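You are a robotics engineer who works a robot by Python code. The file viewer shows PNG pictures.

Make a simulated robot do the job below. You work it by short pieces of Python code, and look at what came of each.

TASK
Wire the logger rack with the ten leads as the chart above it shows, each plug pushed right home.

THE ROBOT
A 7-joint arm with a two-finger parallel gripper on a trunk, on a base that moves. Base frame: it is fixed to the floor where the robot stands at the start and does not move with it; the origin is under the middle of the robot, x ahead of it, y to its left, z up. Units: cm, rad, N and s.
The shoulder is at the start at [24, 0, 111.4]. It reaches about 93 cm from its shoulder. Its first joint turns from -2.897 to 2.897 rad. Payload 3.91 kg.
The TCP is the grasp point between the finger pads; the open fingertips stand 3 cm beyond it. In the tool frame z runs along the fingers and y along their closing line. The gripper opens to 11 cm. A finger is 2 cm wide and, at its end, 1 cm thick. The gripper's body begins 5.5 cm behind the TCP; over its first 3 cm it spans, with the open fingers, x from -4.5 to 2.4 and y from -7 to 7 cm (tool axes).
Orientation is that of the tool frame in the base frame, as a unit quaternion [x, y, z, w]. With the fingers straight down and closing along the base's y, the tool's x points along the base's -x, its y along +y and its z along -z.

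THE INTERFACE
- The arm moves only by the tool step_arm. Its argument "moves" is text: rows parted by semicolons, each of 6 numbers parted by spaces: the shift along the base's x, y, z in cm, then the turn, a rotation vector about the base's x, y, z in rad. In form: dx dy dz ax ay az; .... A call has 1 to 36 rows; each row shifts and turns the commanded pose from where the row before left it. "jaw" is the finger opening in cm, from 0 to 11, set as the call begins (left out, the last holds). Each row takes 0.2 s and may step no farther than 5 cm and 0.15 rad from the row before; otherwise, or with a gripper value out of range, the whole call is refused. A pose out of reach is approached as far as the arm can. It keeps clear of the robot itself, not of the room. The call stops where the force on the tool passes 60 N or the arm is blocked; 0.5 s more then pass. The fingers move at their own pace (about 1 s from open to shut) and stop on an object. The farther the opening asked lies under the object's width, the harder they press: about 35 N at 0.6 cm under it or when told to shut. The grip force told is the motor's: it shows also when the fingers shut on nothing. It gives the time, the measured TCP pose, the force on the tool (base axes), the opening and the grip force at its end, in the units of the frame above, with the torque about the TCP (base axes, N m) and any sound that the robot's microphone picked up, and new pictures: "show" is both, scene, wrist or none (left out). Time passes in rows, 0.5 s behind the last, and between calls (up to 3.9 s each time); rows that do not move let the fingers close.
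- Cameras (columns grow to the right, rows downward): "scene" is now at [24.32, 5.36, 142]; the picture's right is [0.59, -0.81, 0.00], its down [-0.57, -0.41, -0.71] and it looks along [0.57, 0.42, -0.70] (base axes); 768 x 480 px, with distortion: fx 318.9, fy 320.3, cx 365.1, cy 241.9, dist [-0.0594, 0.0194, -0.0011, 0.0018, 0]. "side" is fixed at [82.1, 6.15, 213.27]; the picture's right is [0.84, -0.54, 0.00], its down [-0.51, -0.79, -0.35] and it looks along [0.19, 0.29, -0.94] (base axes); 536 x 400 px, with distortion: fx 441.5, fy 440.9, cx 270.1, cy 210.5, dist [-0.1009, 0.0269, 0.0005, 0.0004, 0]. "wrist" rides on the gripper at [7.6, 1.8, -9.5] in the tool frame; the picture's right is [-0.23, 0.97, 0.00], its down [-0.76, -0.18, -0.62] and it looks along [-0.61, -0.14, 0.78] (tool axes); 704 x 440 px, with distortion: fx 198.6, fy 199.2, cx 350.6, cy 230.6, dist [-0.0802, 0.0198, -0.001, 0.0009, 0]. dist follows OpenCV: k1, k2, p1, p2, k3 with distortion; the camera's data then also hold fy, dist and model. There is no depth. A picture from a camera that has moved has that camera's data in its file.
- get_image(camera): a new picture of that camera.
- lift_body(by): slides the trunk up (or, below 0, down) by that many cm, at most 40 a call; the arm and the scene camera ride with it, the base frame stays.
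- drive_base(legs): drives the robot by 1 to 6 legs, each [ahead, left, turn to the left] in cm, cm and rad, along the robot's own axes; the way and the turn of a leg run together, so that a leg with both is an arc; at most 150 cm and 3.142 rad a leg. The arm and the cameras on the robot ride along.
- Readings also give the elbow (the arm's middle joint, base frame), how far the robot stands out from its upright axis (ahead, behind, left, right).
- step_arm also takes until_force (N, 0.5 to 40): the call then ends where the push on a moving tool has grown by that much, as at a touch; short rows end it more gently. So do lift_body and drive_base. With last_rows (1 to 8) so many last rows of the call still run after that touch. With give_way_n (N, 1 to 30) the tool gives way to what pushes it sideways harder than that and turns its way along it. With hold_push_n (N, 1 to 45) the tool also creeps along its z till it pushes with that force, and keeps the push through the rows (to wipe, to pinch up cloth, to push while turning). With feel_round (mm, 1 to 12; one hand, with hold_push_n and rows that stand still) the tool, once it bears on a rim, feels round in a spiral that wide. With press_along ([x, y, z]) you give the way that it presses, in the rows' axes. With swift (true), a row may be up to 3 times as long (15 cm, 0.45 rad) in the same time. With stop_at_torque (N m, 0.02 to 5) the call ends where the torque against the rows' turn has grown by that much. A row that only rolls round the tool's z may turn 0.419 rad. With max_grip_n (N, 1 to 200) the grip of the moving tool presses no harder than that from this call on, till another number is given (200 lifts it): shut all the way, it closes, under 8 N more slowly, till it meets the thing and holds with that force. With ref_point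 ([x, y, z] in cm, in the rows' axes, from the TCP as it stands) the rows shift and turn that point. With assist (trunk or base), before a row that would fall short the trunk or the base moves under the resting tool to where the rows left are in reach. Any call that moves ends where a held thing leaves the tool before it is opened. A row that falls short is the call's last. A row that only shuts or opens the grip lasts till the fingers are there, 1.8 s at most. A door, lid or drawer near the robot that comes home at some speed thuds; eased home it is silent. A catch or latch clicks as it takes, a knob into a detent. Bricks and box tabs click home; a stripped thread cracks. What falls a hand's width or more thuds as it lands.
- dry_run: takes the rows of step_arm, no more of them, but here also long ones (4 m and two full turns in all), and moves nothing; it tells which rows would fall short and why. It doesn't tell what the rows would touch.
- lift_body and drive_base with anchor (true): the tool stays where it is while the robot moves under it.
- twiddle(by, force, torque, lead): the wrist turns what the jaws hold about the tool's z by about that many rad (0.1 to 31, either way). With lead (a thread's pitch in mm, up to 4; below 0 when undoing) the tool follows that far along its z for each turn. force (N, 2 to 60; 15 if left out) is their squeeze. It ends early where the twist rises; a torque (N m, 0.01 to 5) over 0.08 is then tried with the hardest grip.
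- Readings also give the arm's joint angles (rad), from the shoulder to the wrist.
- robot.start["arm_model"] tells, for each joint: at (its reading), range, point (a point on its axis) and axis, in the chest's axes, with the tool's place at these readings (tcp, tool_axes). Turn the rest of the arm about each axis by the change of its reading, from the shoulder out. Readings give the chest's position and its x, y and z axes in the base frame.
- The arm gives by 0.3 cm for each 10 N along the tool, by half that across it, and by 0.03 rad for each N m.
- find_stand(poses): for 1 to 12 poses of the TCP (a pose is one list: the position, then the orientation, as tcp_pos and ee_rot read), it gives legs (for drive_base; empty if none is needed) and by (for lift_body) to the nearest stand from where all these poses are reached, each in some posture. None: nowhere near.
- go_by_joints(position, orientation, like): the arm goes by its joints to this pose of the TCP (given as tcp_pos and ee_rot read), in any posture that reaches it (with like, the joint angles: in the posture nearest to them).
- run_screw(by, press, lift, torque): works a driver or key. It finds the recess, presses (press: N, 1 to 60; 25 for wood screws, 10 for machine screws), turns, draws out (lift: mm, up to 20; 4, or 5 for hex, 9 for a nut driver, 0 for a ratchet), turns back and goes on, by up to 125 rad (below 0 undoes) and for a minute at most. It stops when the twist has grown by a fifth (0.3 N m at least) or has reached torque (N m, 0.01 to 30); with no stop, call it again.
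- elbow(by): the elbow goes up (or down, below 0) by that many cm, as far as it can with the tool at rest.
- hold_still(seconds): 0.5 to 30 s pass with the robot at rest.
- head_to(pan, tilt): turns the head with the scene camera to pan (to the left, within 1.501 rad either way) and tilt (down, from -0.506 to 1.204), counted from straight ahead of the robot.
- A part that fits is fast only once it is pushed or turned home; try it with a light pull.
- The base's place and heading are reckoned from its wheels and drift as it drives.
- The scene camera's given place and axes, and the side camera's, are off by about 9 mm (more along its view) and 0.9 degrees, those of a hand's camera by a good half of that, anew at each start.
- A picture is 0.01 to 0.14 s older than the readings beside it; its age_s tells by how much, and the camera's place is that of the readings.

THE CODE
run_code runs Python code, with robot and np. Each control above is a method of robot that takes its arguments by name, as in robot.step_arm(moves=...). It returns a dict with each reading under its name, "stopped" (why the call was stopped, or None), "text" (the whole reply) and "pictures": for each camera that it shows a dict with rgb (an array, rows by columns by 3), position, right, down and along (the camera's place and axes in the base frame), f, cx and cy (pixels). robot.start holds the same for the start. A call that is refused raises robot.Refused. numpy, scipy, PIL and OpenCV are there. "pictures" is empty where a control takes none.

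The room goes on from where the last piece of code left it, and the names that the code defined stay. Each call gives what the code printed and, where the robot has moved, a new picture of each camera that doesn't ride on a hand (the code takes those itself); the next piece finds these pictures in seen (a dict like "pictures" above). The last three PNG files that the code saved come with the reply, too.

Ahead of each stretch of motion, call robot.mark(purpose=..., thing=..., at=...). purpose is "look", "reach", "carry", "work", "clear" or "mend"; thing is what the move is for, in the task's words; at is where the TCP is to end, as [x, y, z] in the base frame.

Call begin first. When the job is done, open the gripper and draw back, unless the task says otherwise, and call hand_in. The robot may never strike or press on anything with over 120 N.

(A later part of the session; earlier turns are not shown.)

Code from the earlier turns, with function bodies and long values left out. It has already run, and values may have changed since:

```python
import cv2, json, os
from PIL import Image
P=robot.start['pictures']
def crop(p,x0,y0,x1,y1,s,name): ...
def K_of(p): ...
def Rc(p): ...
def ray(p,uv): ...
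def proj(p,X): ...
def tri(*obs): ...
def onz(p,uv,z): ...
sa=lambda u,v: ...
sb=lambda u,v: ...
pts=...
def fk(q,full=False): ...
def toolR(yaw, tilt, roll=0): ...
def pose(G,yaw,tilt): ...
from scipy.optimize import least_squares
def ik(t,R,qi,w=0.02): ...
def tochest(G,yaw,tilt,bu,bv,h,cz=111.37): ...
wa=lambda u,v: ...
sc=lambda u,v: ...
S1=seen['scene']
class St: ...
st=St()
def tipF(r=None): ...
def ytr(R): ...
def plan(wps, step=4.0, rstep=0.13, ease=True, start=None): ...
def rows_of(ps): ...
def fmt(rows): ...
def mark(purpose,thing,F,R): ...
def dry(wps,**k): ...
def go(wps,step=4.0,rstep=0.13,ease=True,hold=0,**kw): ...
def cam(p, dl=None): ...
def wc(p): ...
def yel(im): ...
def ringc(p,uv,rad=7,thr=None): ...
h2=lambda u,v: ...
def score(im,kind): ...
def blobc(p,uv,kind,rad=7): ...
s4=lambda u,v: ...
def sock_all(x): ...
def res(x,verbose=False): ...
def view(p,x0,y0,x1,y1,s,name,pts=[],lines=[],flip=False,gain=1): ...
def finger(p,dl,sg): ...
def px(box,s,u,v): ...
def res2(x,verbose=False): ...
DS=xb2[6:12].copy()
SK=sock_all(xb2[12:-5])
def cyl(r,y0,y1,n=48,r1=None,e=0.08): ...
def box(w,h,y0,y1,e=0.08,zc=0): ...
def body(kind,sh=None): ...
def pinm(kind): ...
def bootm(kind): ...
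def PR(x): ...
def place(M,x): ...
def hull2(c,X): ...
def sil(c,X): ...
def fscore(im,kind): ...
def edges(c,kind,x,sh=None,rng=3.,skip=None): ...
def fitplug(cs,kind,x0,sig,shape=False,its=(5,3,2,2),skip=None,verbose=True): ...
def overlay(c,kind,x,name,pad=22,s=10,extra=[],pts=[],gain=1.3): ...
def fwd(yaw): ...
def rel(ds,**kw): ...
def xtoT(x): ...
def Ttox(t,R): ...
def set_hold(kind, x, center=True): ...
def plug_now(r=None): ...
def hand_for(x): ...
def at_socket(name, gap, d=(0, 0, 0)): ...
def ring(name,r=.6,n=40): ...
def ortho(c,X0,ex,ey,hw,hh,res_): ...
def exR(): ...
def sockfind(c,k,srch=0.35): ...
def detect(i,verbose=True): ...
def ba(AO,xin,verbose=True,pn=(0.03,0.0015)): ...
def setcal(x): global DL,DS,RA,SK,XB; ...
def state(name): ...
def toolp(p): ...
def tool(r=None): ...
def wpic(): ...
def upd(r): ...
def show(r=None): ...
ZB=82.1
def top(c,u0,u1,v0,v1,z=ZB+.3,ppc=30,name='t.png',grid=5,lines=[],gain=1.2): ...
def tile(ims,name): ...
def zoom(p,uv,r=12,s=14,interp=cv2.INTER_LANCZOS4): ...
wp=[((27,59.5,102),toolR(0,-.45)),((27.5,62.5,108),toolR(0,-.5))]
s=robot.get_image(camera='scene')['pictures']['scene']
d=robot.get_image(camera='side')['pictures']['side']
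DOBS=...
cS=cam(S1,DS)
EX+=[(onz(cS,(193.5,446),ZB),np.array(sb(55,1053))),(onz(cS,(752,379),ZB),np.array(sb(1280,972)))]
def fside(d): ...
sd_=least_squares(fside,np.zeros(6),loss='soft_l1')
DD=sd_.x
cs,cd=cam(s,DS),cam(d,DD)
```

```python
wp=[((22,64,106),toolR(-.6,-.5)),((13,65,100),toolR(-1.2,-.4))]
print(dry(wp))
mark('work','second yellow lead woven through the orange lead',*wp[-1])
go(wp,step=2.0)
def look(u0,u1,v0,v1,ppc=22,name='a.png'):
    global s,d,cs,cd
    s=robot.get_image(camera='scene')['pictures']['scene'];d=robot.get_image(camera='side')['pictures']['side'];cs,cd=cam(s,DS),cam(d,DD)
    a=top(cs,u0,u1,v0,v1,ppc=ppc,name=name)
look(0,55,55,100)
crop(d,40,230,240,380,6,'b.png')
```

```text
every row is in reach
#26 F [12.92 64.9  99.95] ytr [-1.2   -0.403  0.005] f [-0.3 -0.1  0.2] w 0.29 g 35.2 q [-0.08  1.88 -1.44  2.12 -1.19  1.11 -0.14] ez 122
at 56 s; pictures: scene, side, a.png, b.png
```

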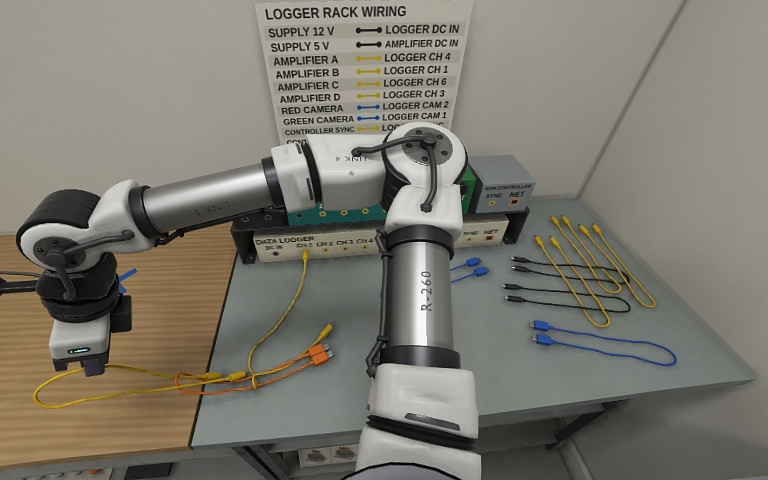

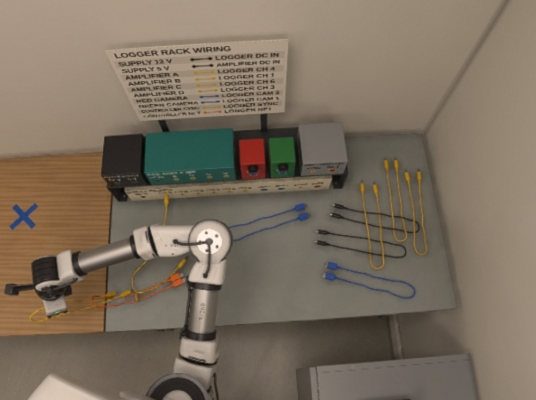

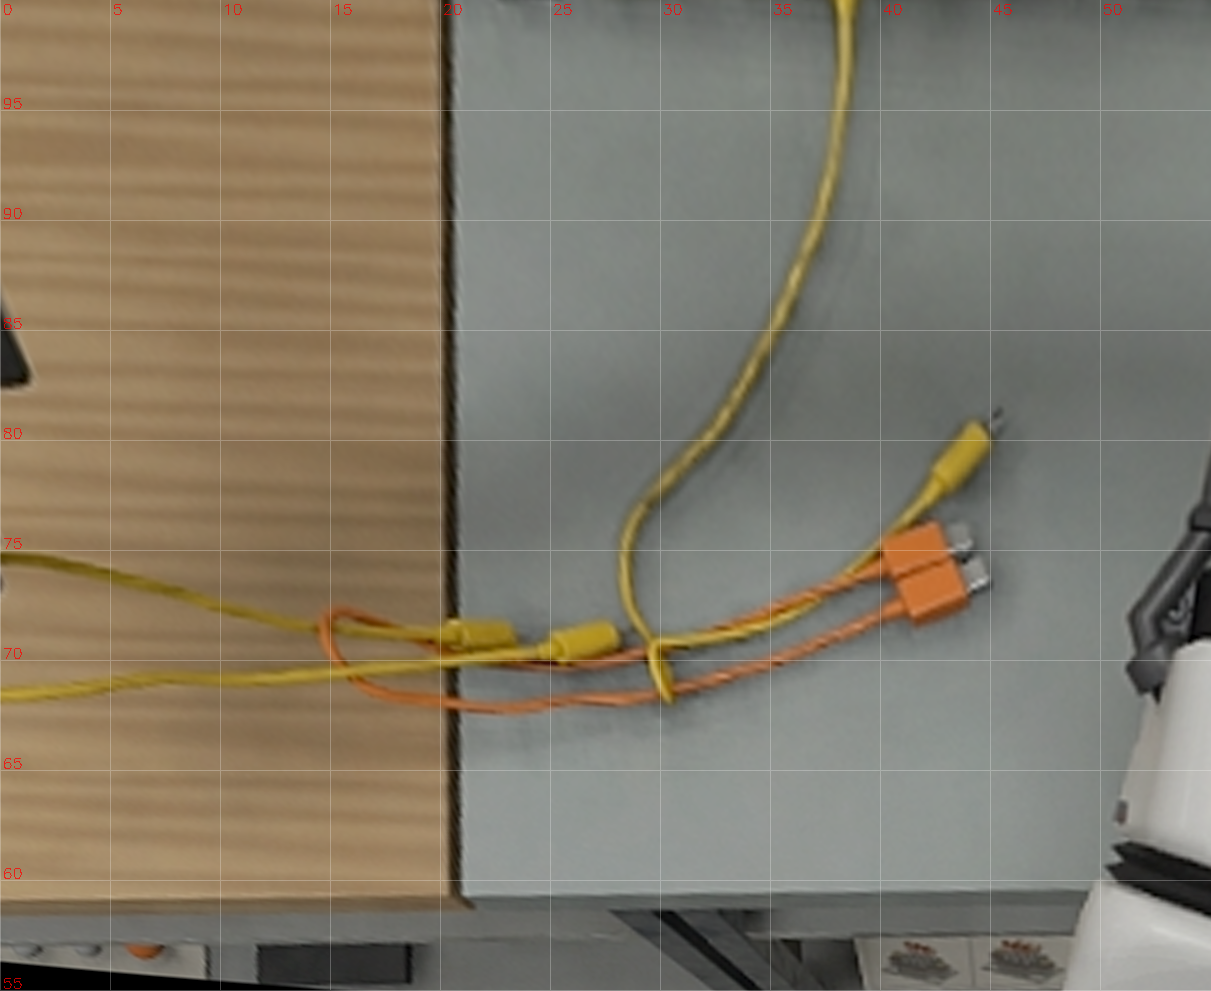

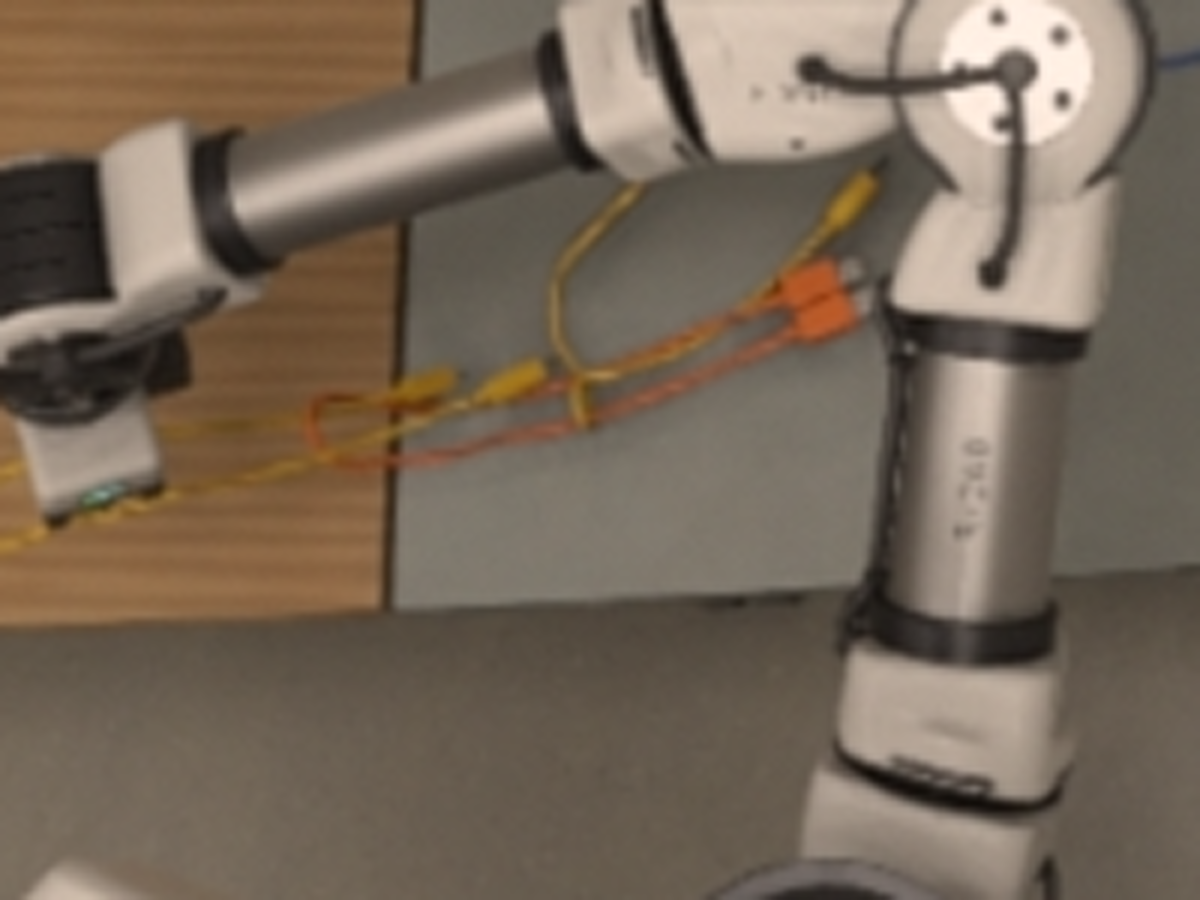

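```python
def avgpic(name,n=4):
    ps=[robot.get_image(camera=name)['pictures'][name] for i in range(n)];p=dict(ps[-1]);p['rgb']=np.mean([q['rgb'] for q in ps],0).round().astype(np.uint8);return p
s=avgpic('scene')
def lz(p,x0,y0,x1,y1,sc,name):
    Image.fromarray(cv2.resize(p['rgb'][y0:y1,x0:x1],None,fx=sc,fy=sc,interpolation=cv2.INTER_LANCZOS4)).save(name)
lz(s,160,350,260,410,14,'a.png');lz(s,235,315,345,400,12,'b.png');crop(st.p,0,0,704,440,2,'c.png')
```

```text
at 56 s; pictures: a.png, b.png, c.png
```

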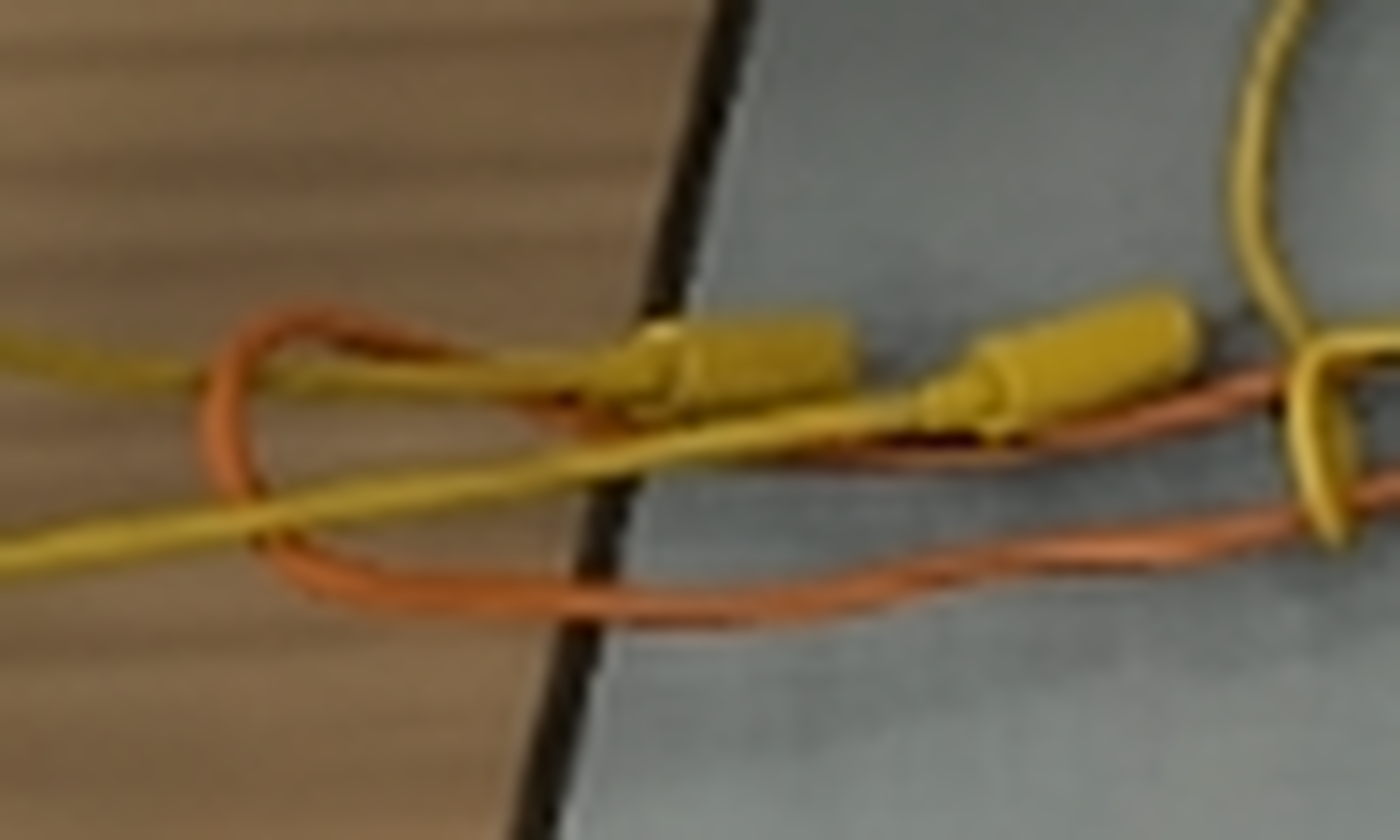

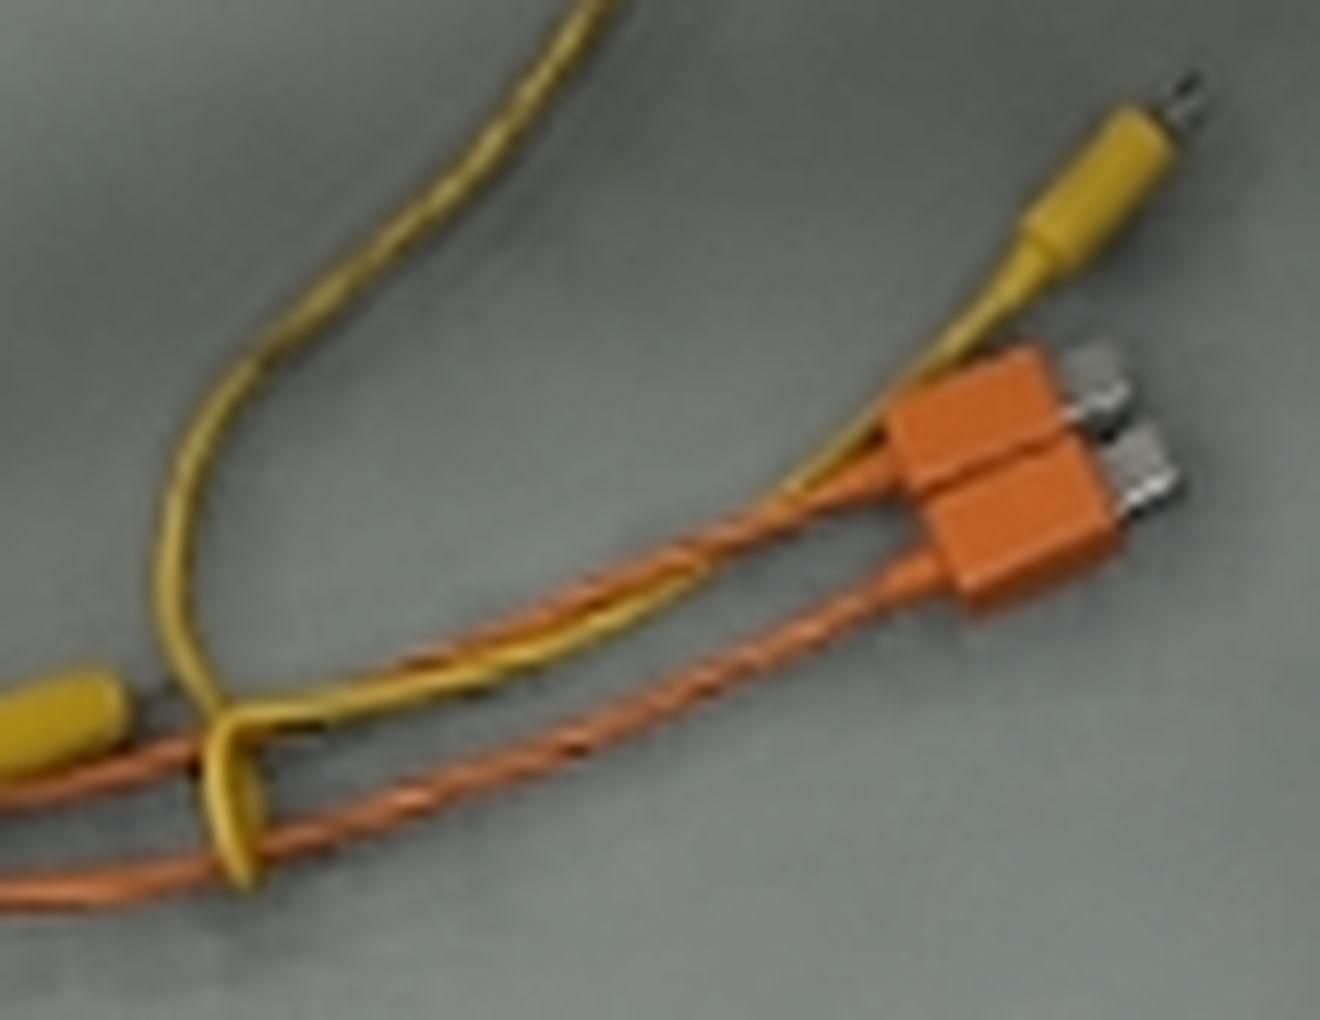

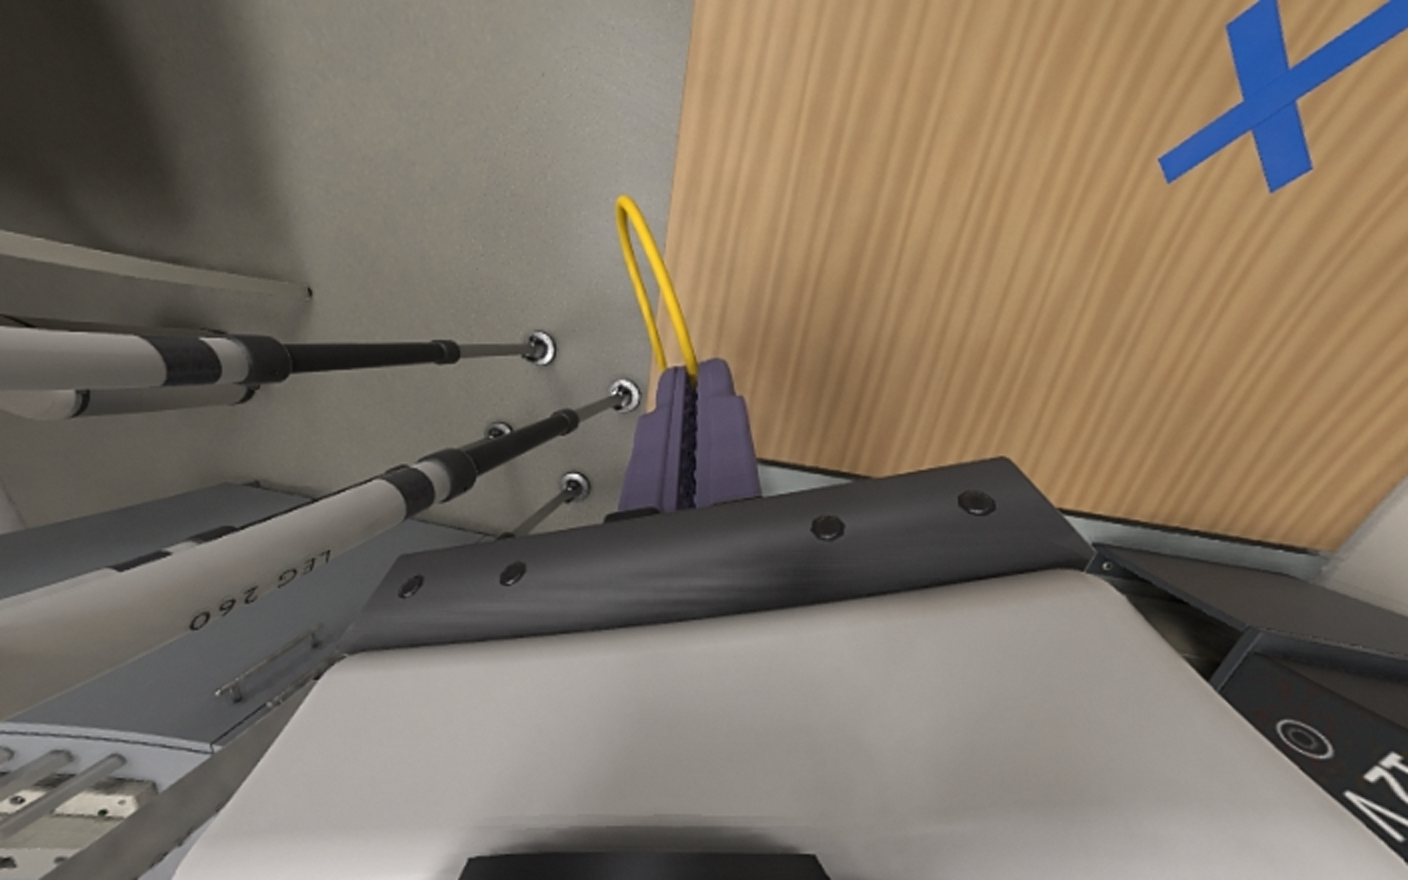

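```python
wp=[((6,66,97),toolR(-1.3,-.35)),((-1,67,94),toolR(-1.4,-.3))]
mark('work','second yellow lead woven through the orange lead',*wp[-1])
go(wp,step=1.5,until_force=3)
look(-10,50,55,100);lz(s,130,320,340,420,7,'b.png')
```

```text
#27 F [-0.97 67.04 93.96] ytr [-1.403 -0.293 -0.008] f [ 0.1 -0.3 -0.3] w 0.29 g 35.0 q [-0.55  1.87 -1.7   1.7  -1.3   1.12  0.08] ez 122
at 64 s; pictures: scene, side, a.png, b.png
```

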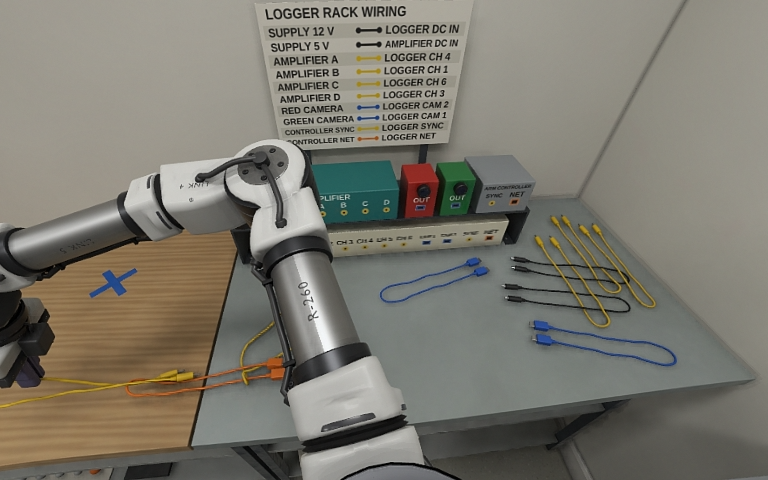

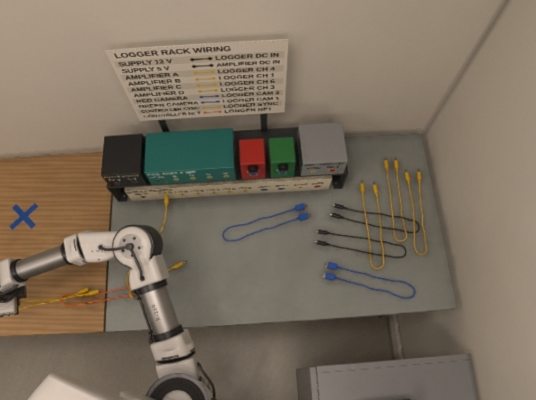

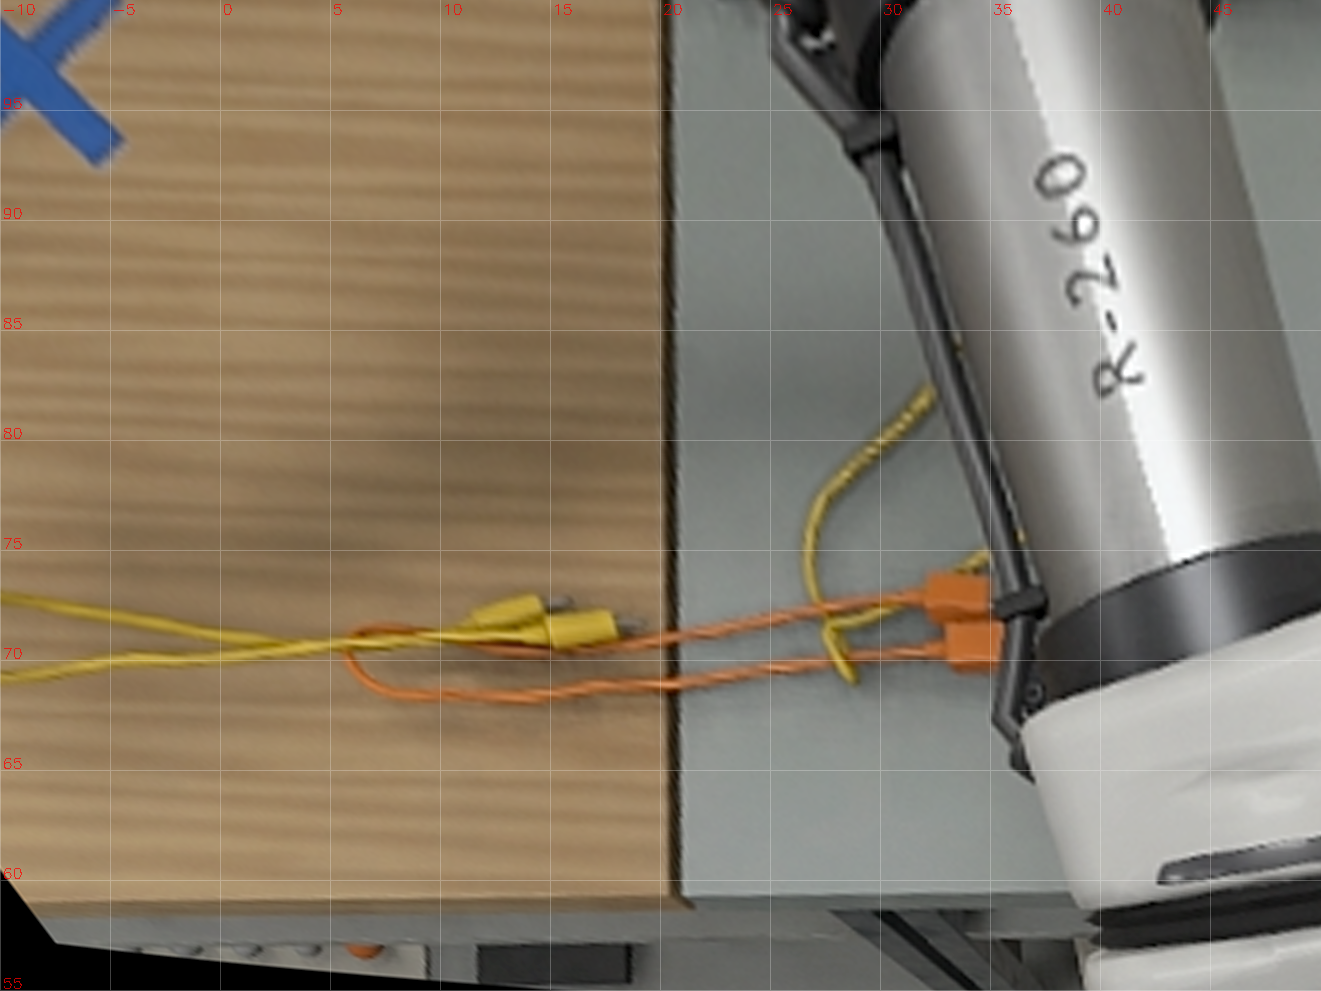

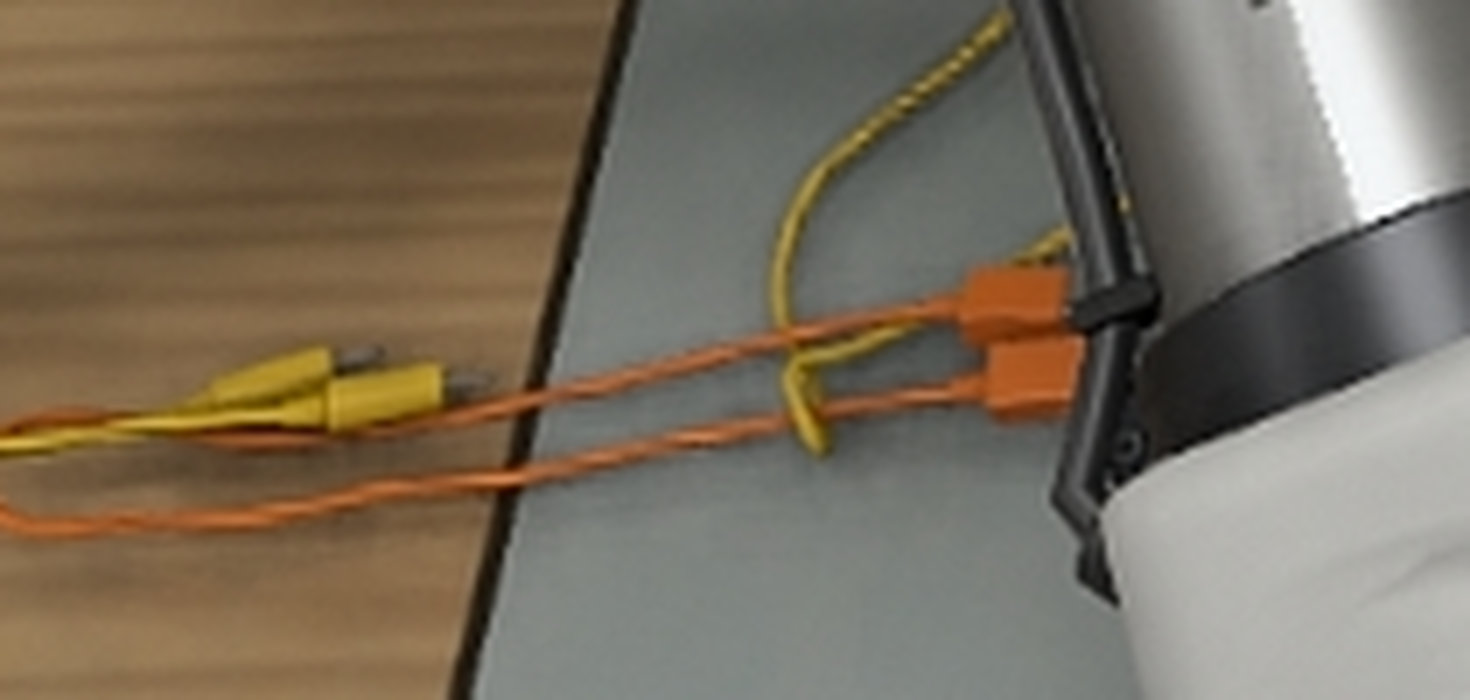

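```python
wp=[((-12,68,92),toolR(-1.45,-.25))]
mark('work','second yellow lead woven through the orange lead',*wp[-1])
go(wp,step=1.2,until_force=2.5)
look(-20,50,55,100,ppc=20);d=avgpic('side');lz(d,0,240,200,340,7,'b.png')
```

```text
#28 F [-11.9   68.14  91.9 ] ytr [-1.453 -0.255  0.004] f [ 0.6  0.3 -0.1] w 0.29 g 35.2 q [-0.89  1.78 -1.77  1.22 -1.31  1.2  -0.  ] ez 118
at 71 s; pictures: scene, side, a.png, b.png
```

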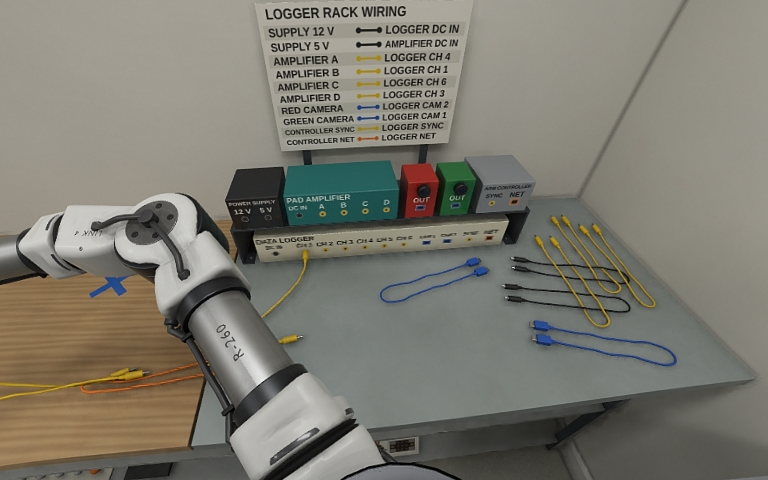

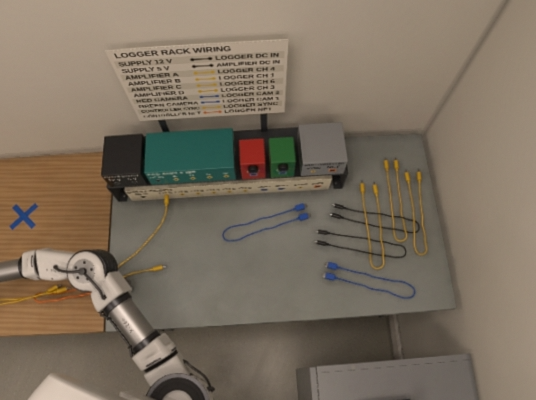

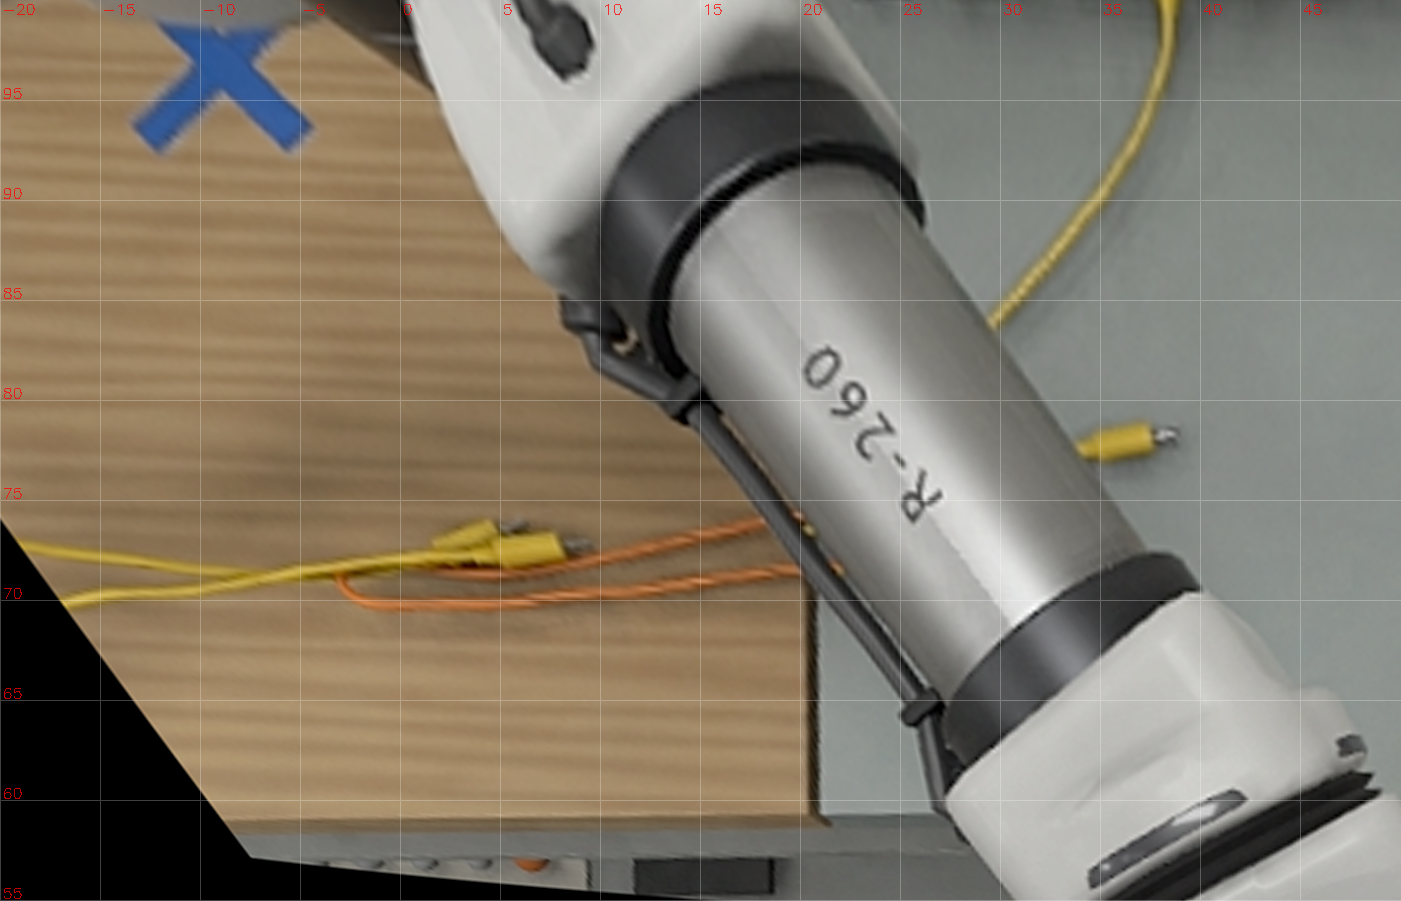

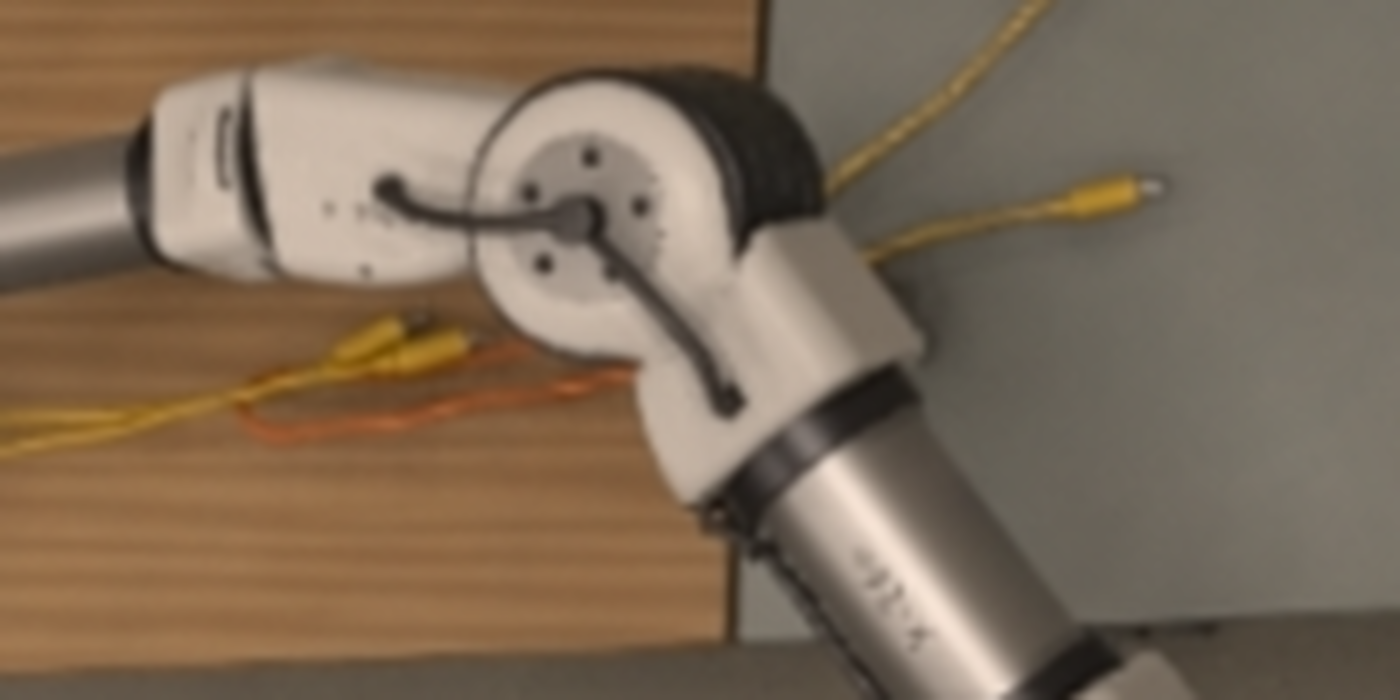

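```python
wp=[((-22,65,92),toolR(-1.3,-.6))]
print(dry(wp))
mark('work','orange lead caught in the CH 1 lead',*wp[-1])
go(wp,step=1.2,until_force=2.5)
look(-20,50,55,100,ppc=20);d=avgpic('side');lz(d,0,220,200,340,7,'b.png')
```

```text
every row is in reach
#29 F [-22.05  64.83  92.14] ytr [-1.299 -0.603 -0.004] f [ 0.  -0.2  0.1] w 0.29 g 34.9 q [-0.99  1.63 -1.66  1.06 -1.33  0.93 -0.24] ez 113
at 76 s; pictures: scene, side, a.png, b.png
```

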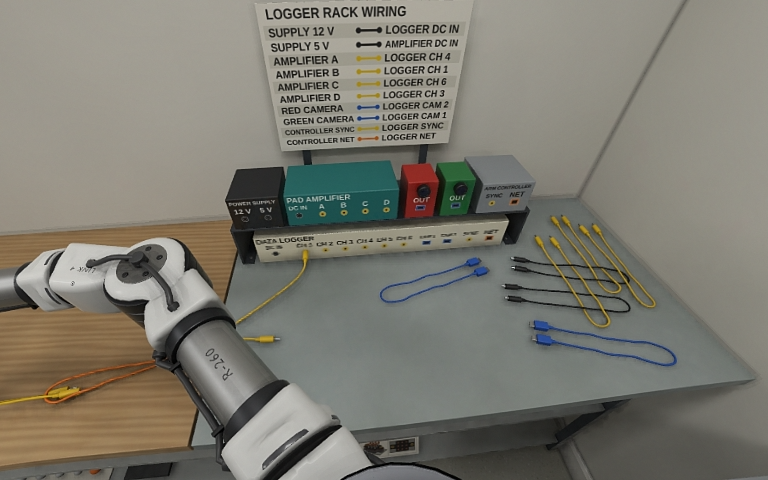

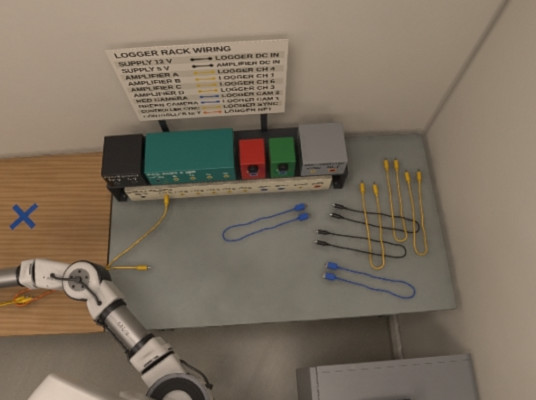

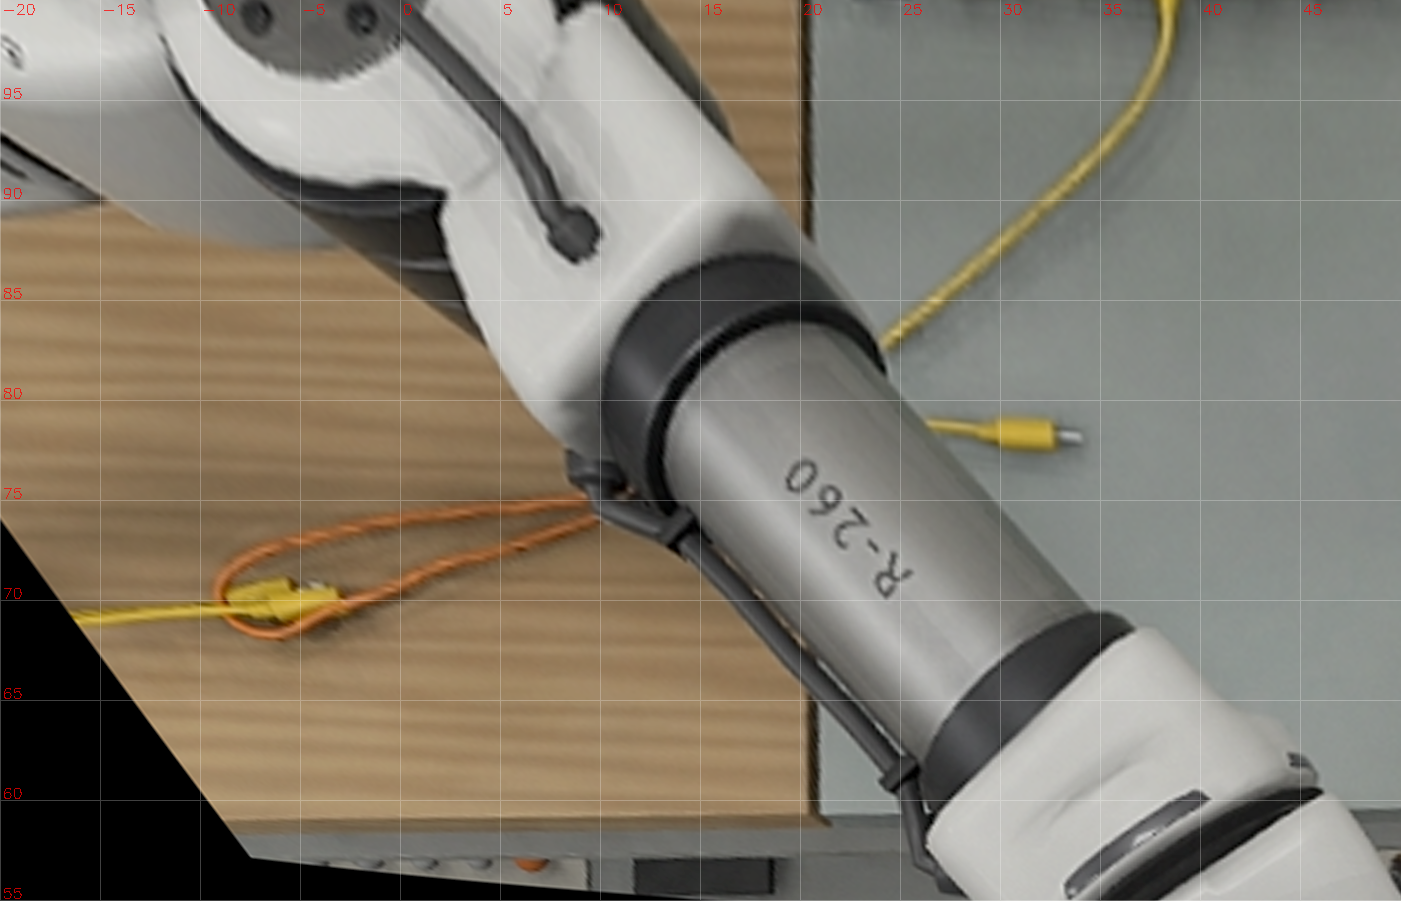

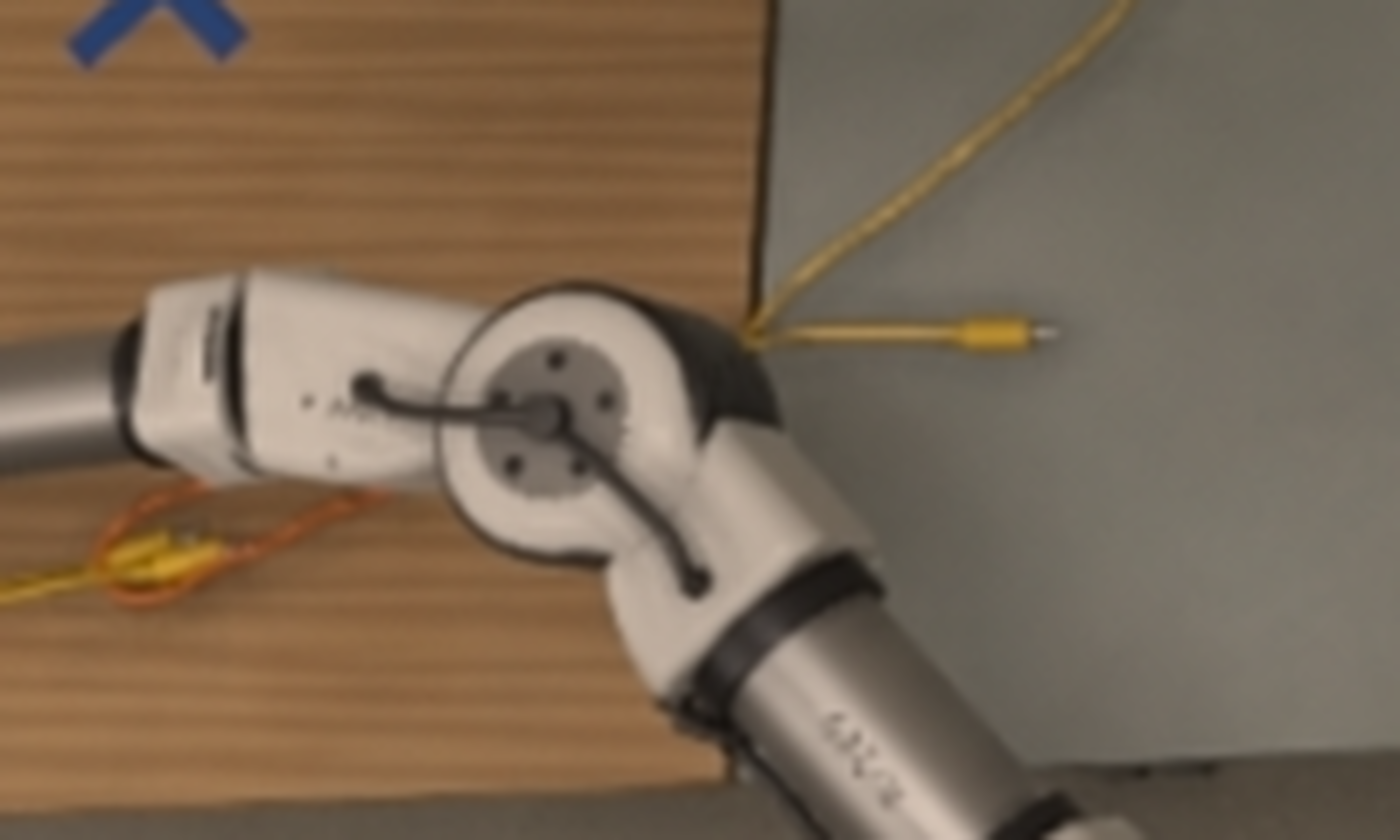

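```python
wp=[((-29,63.5,91),toolR(-1.25,-.8))]
print(dry(wp))
mark('work','second yellow lead woven through the orange lead',*wp[-1])
go(wp,step=1.2,until_force=2.5)
look(-20,50,55,100,ppc=20);d=avgpic('side');lz(d,0,220,200,340,7,'b.png')
```

```text
every row is in reach
#30 F [-29.09  63.59  91.1 ] ytr [-1.253 -0.796 -0.   ] f [ 0.6 -0.3  0. ] w 0.29 g 35.8 q [-1.16  1.5  -1.55  0.76 -1.27  0.81 -0.52] ez 109
at 79 s; pictures: scene, side, a.png, b.png
```

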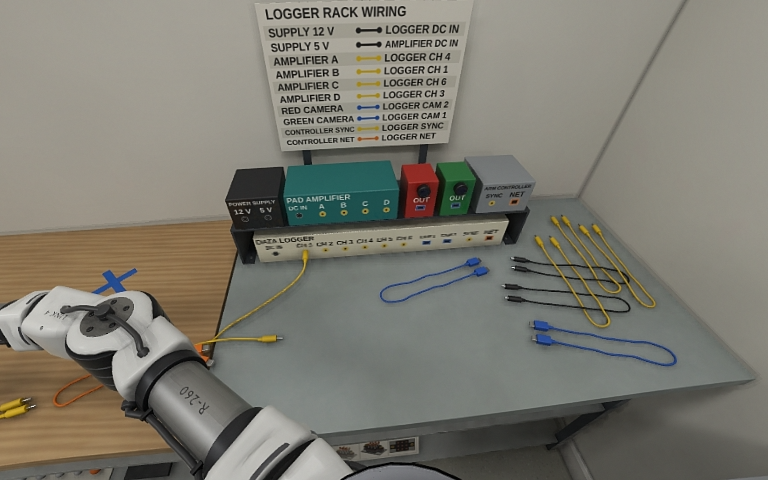

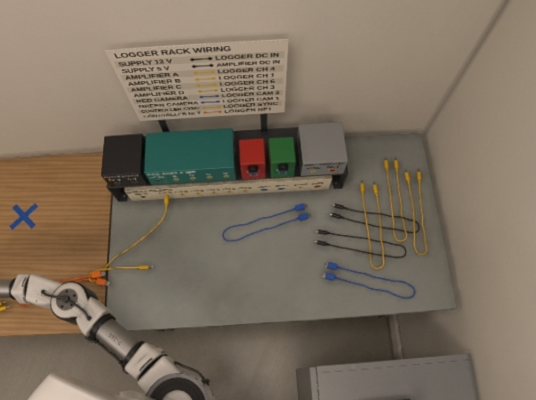

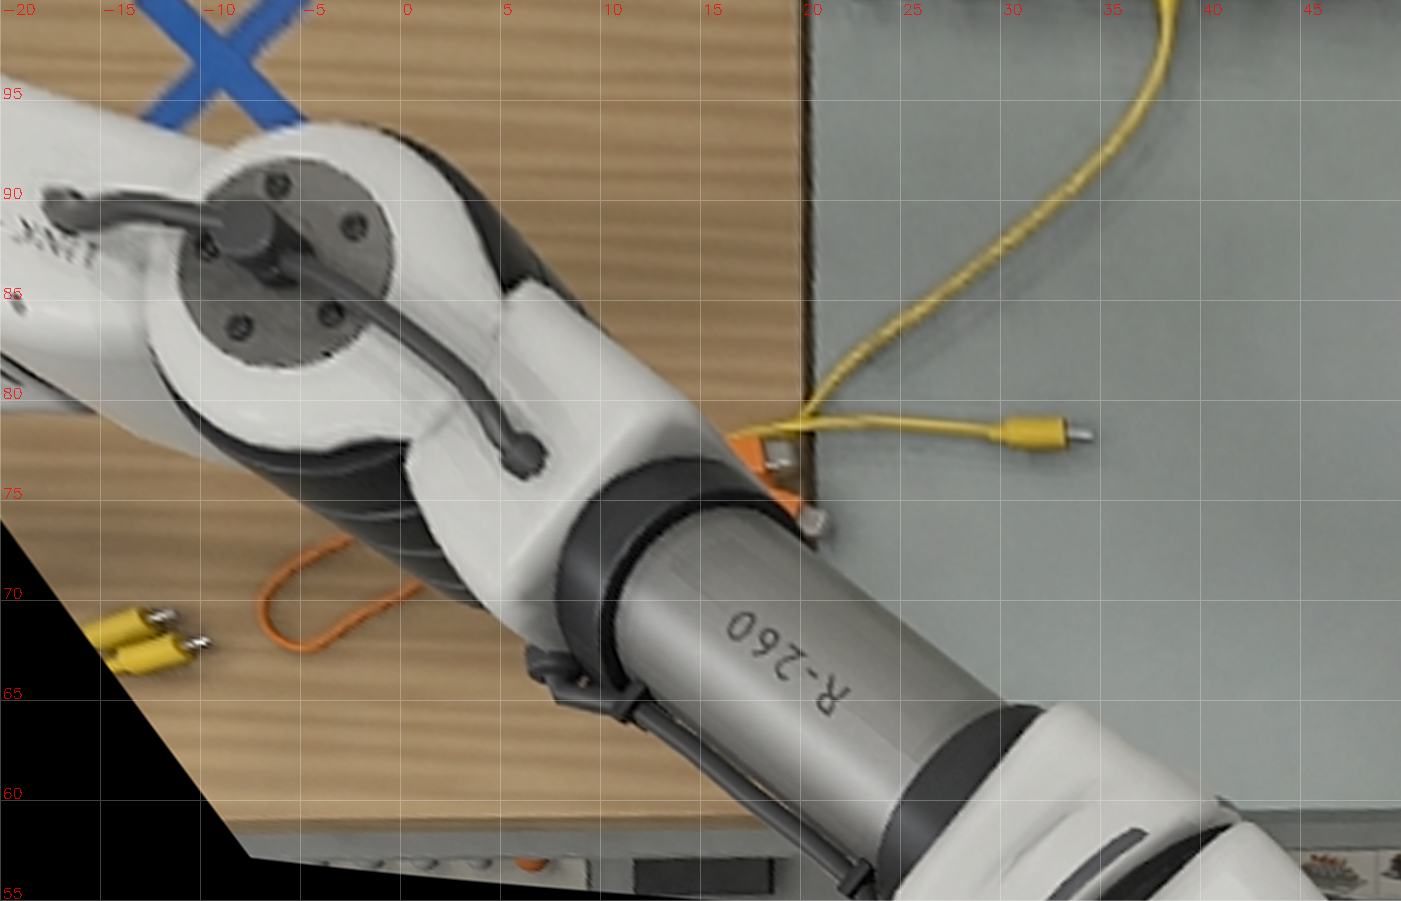

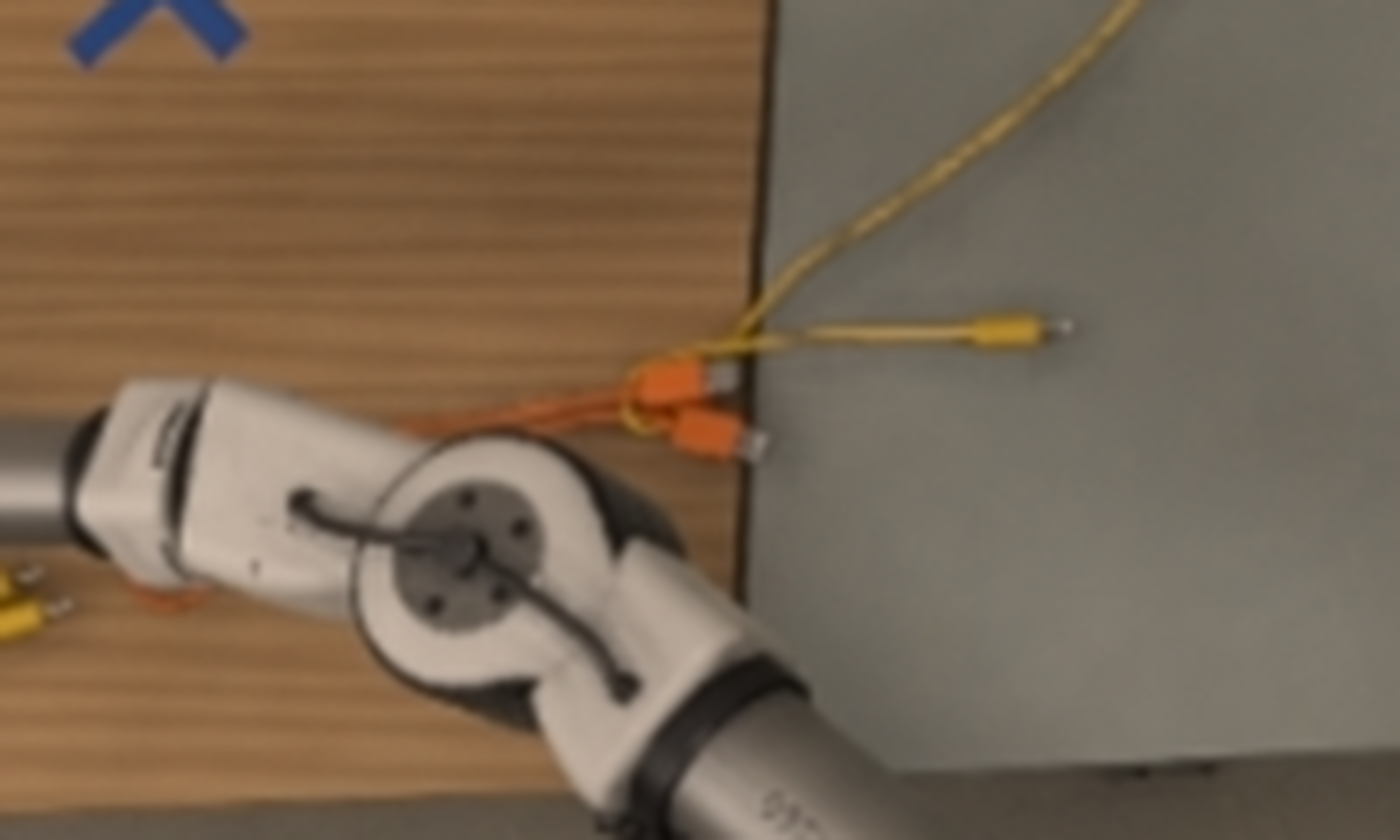

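```python
s=avgpic('scene',8);lz(s,555,255,665,335,12,'a.png');d=avgpic('side',8);lz(d,350,205,435,280,14,'b.png');lz(st.W[1],0,140,240,255,6,'c.png')
```

```text
at 79 s; pictures: a.png, b.png, c.png
```

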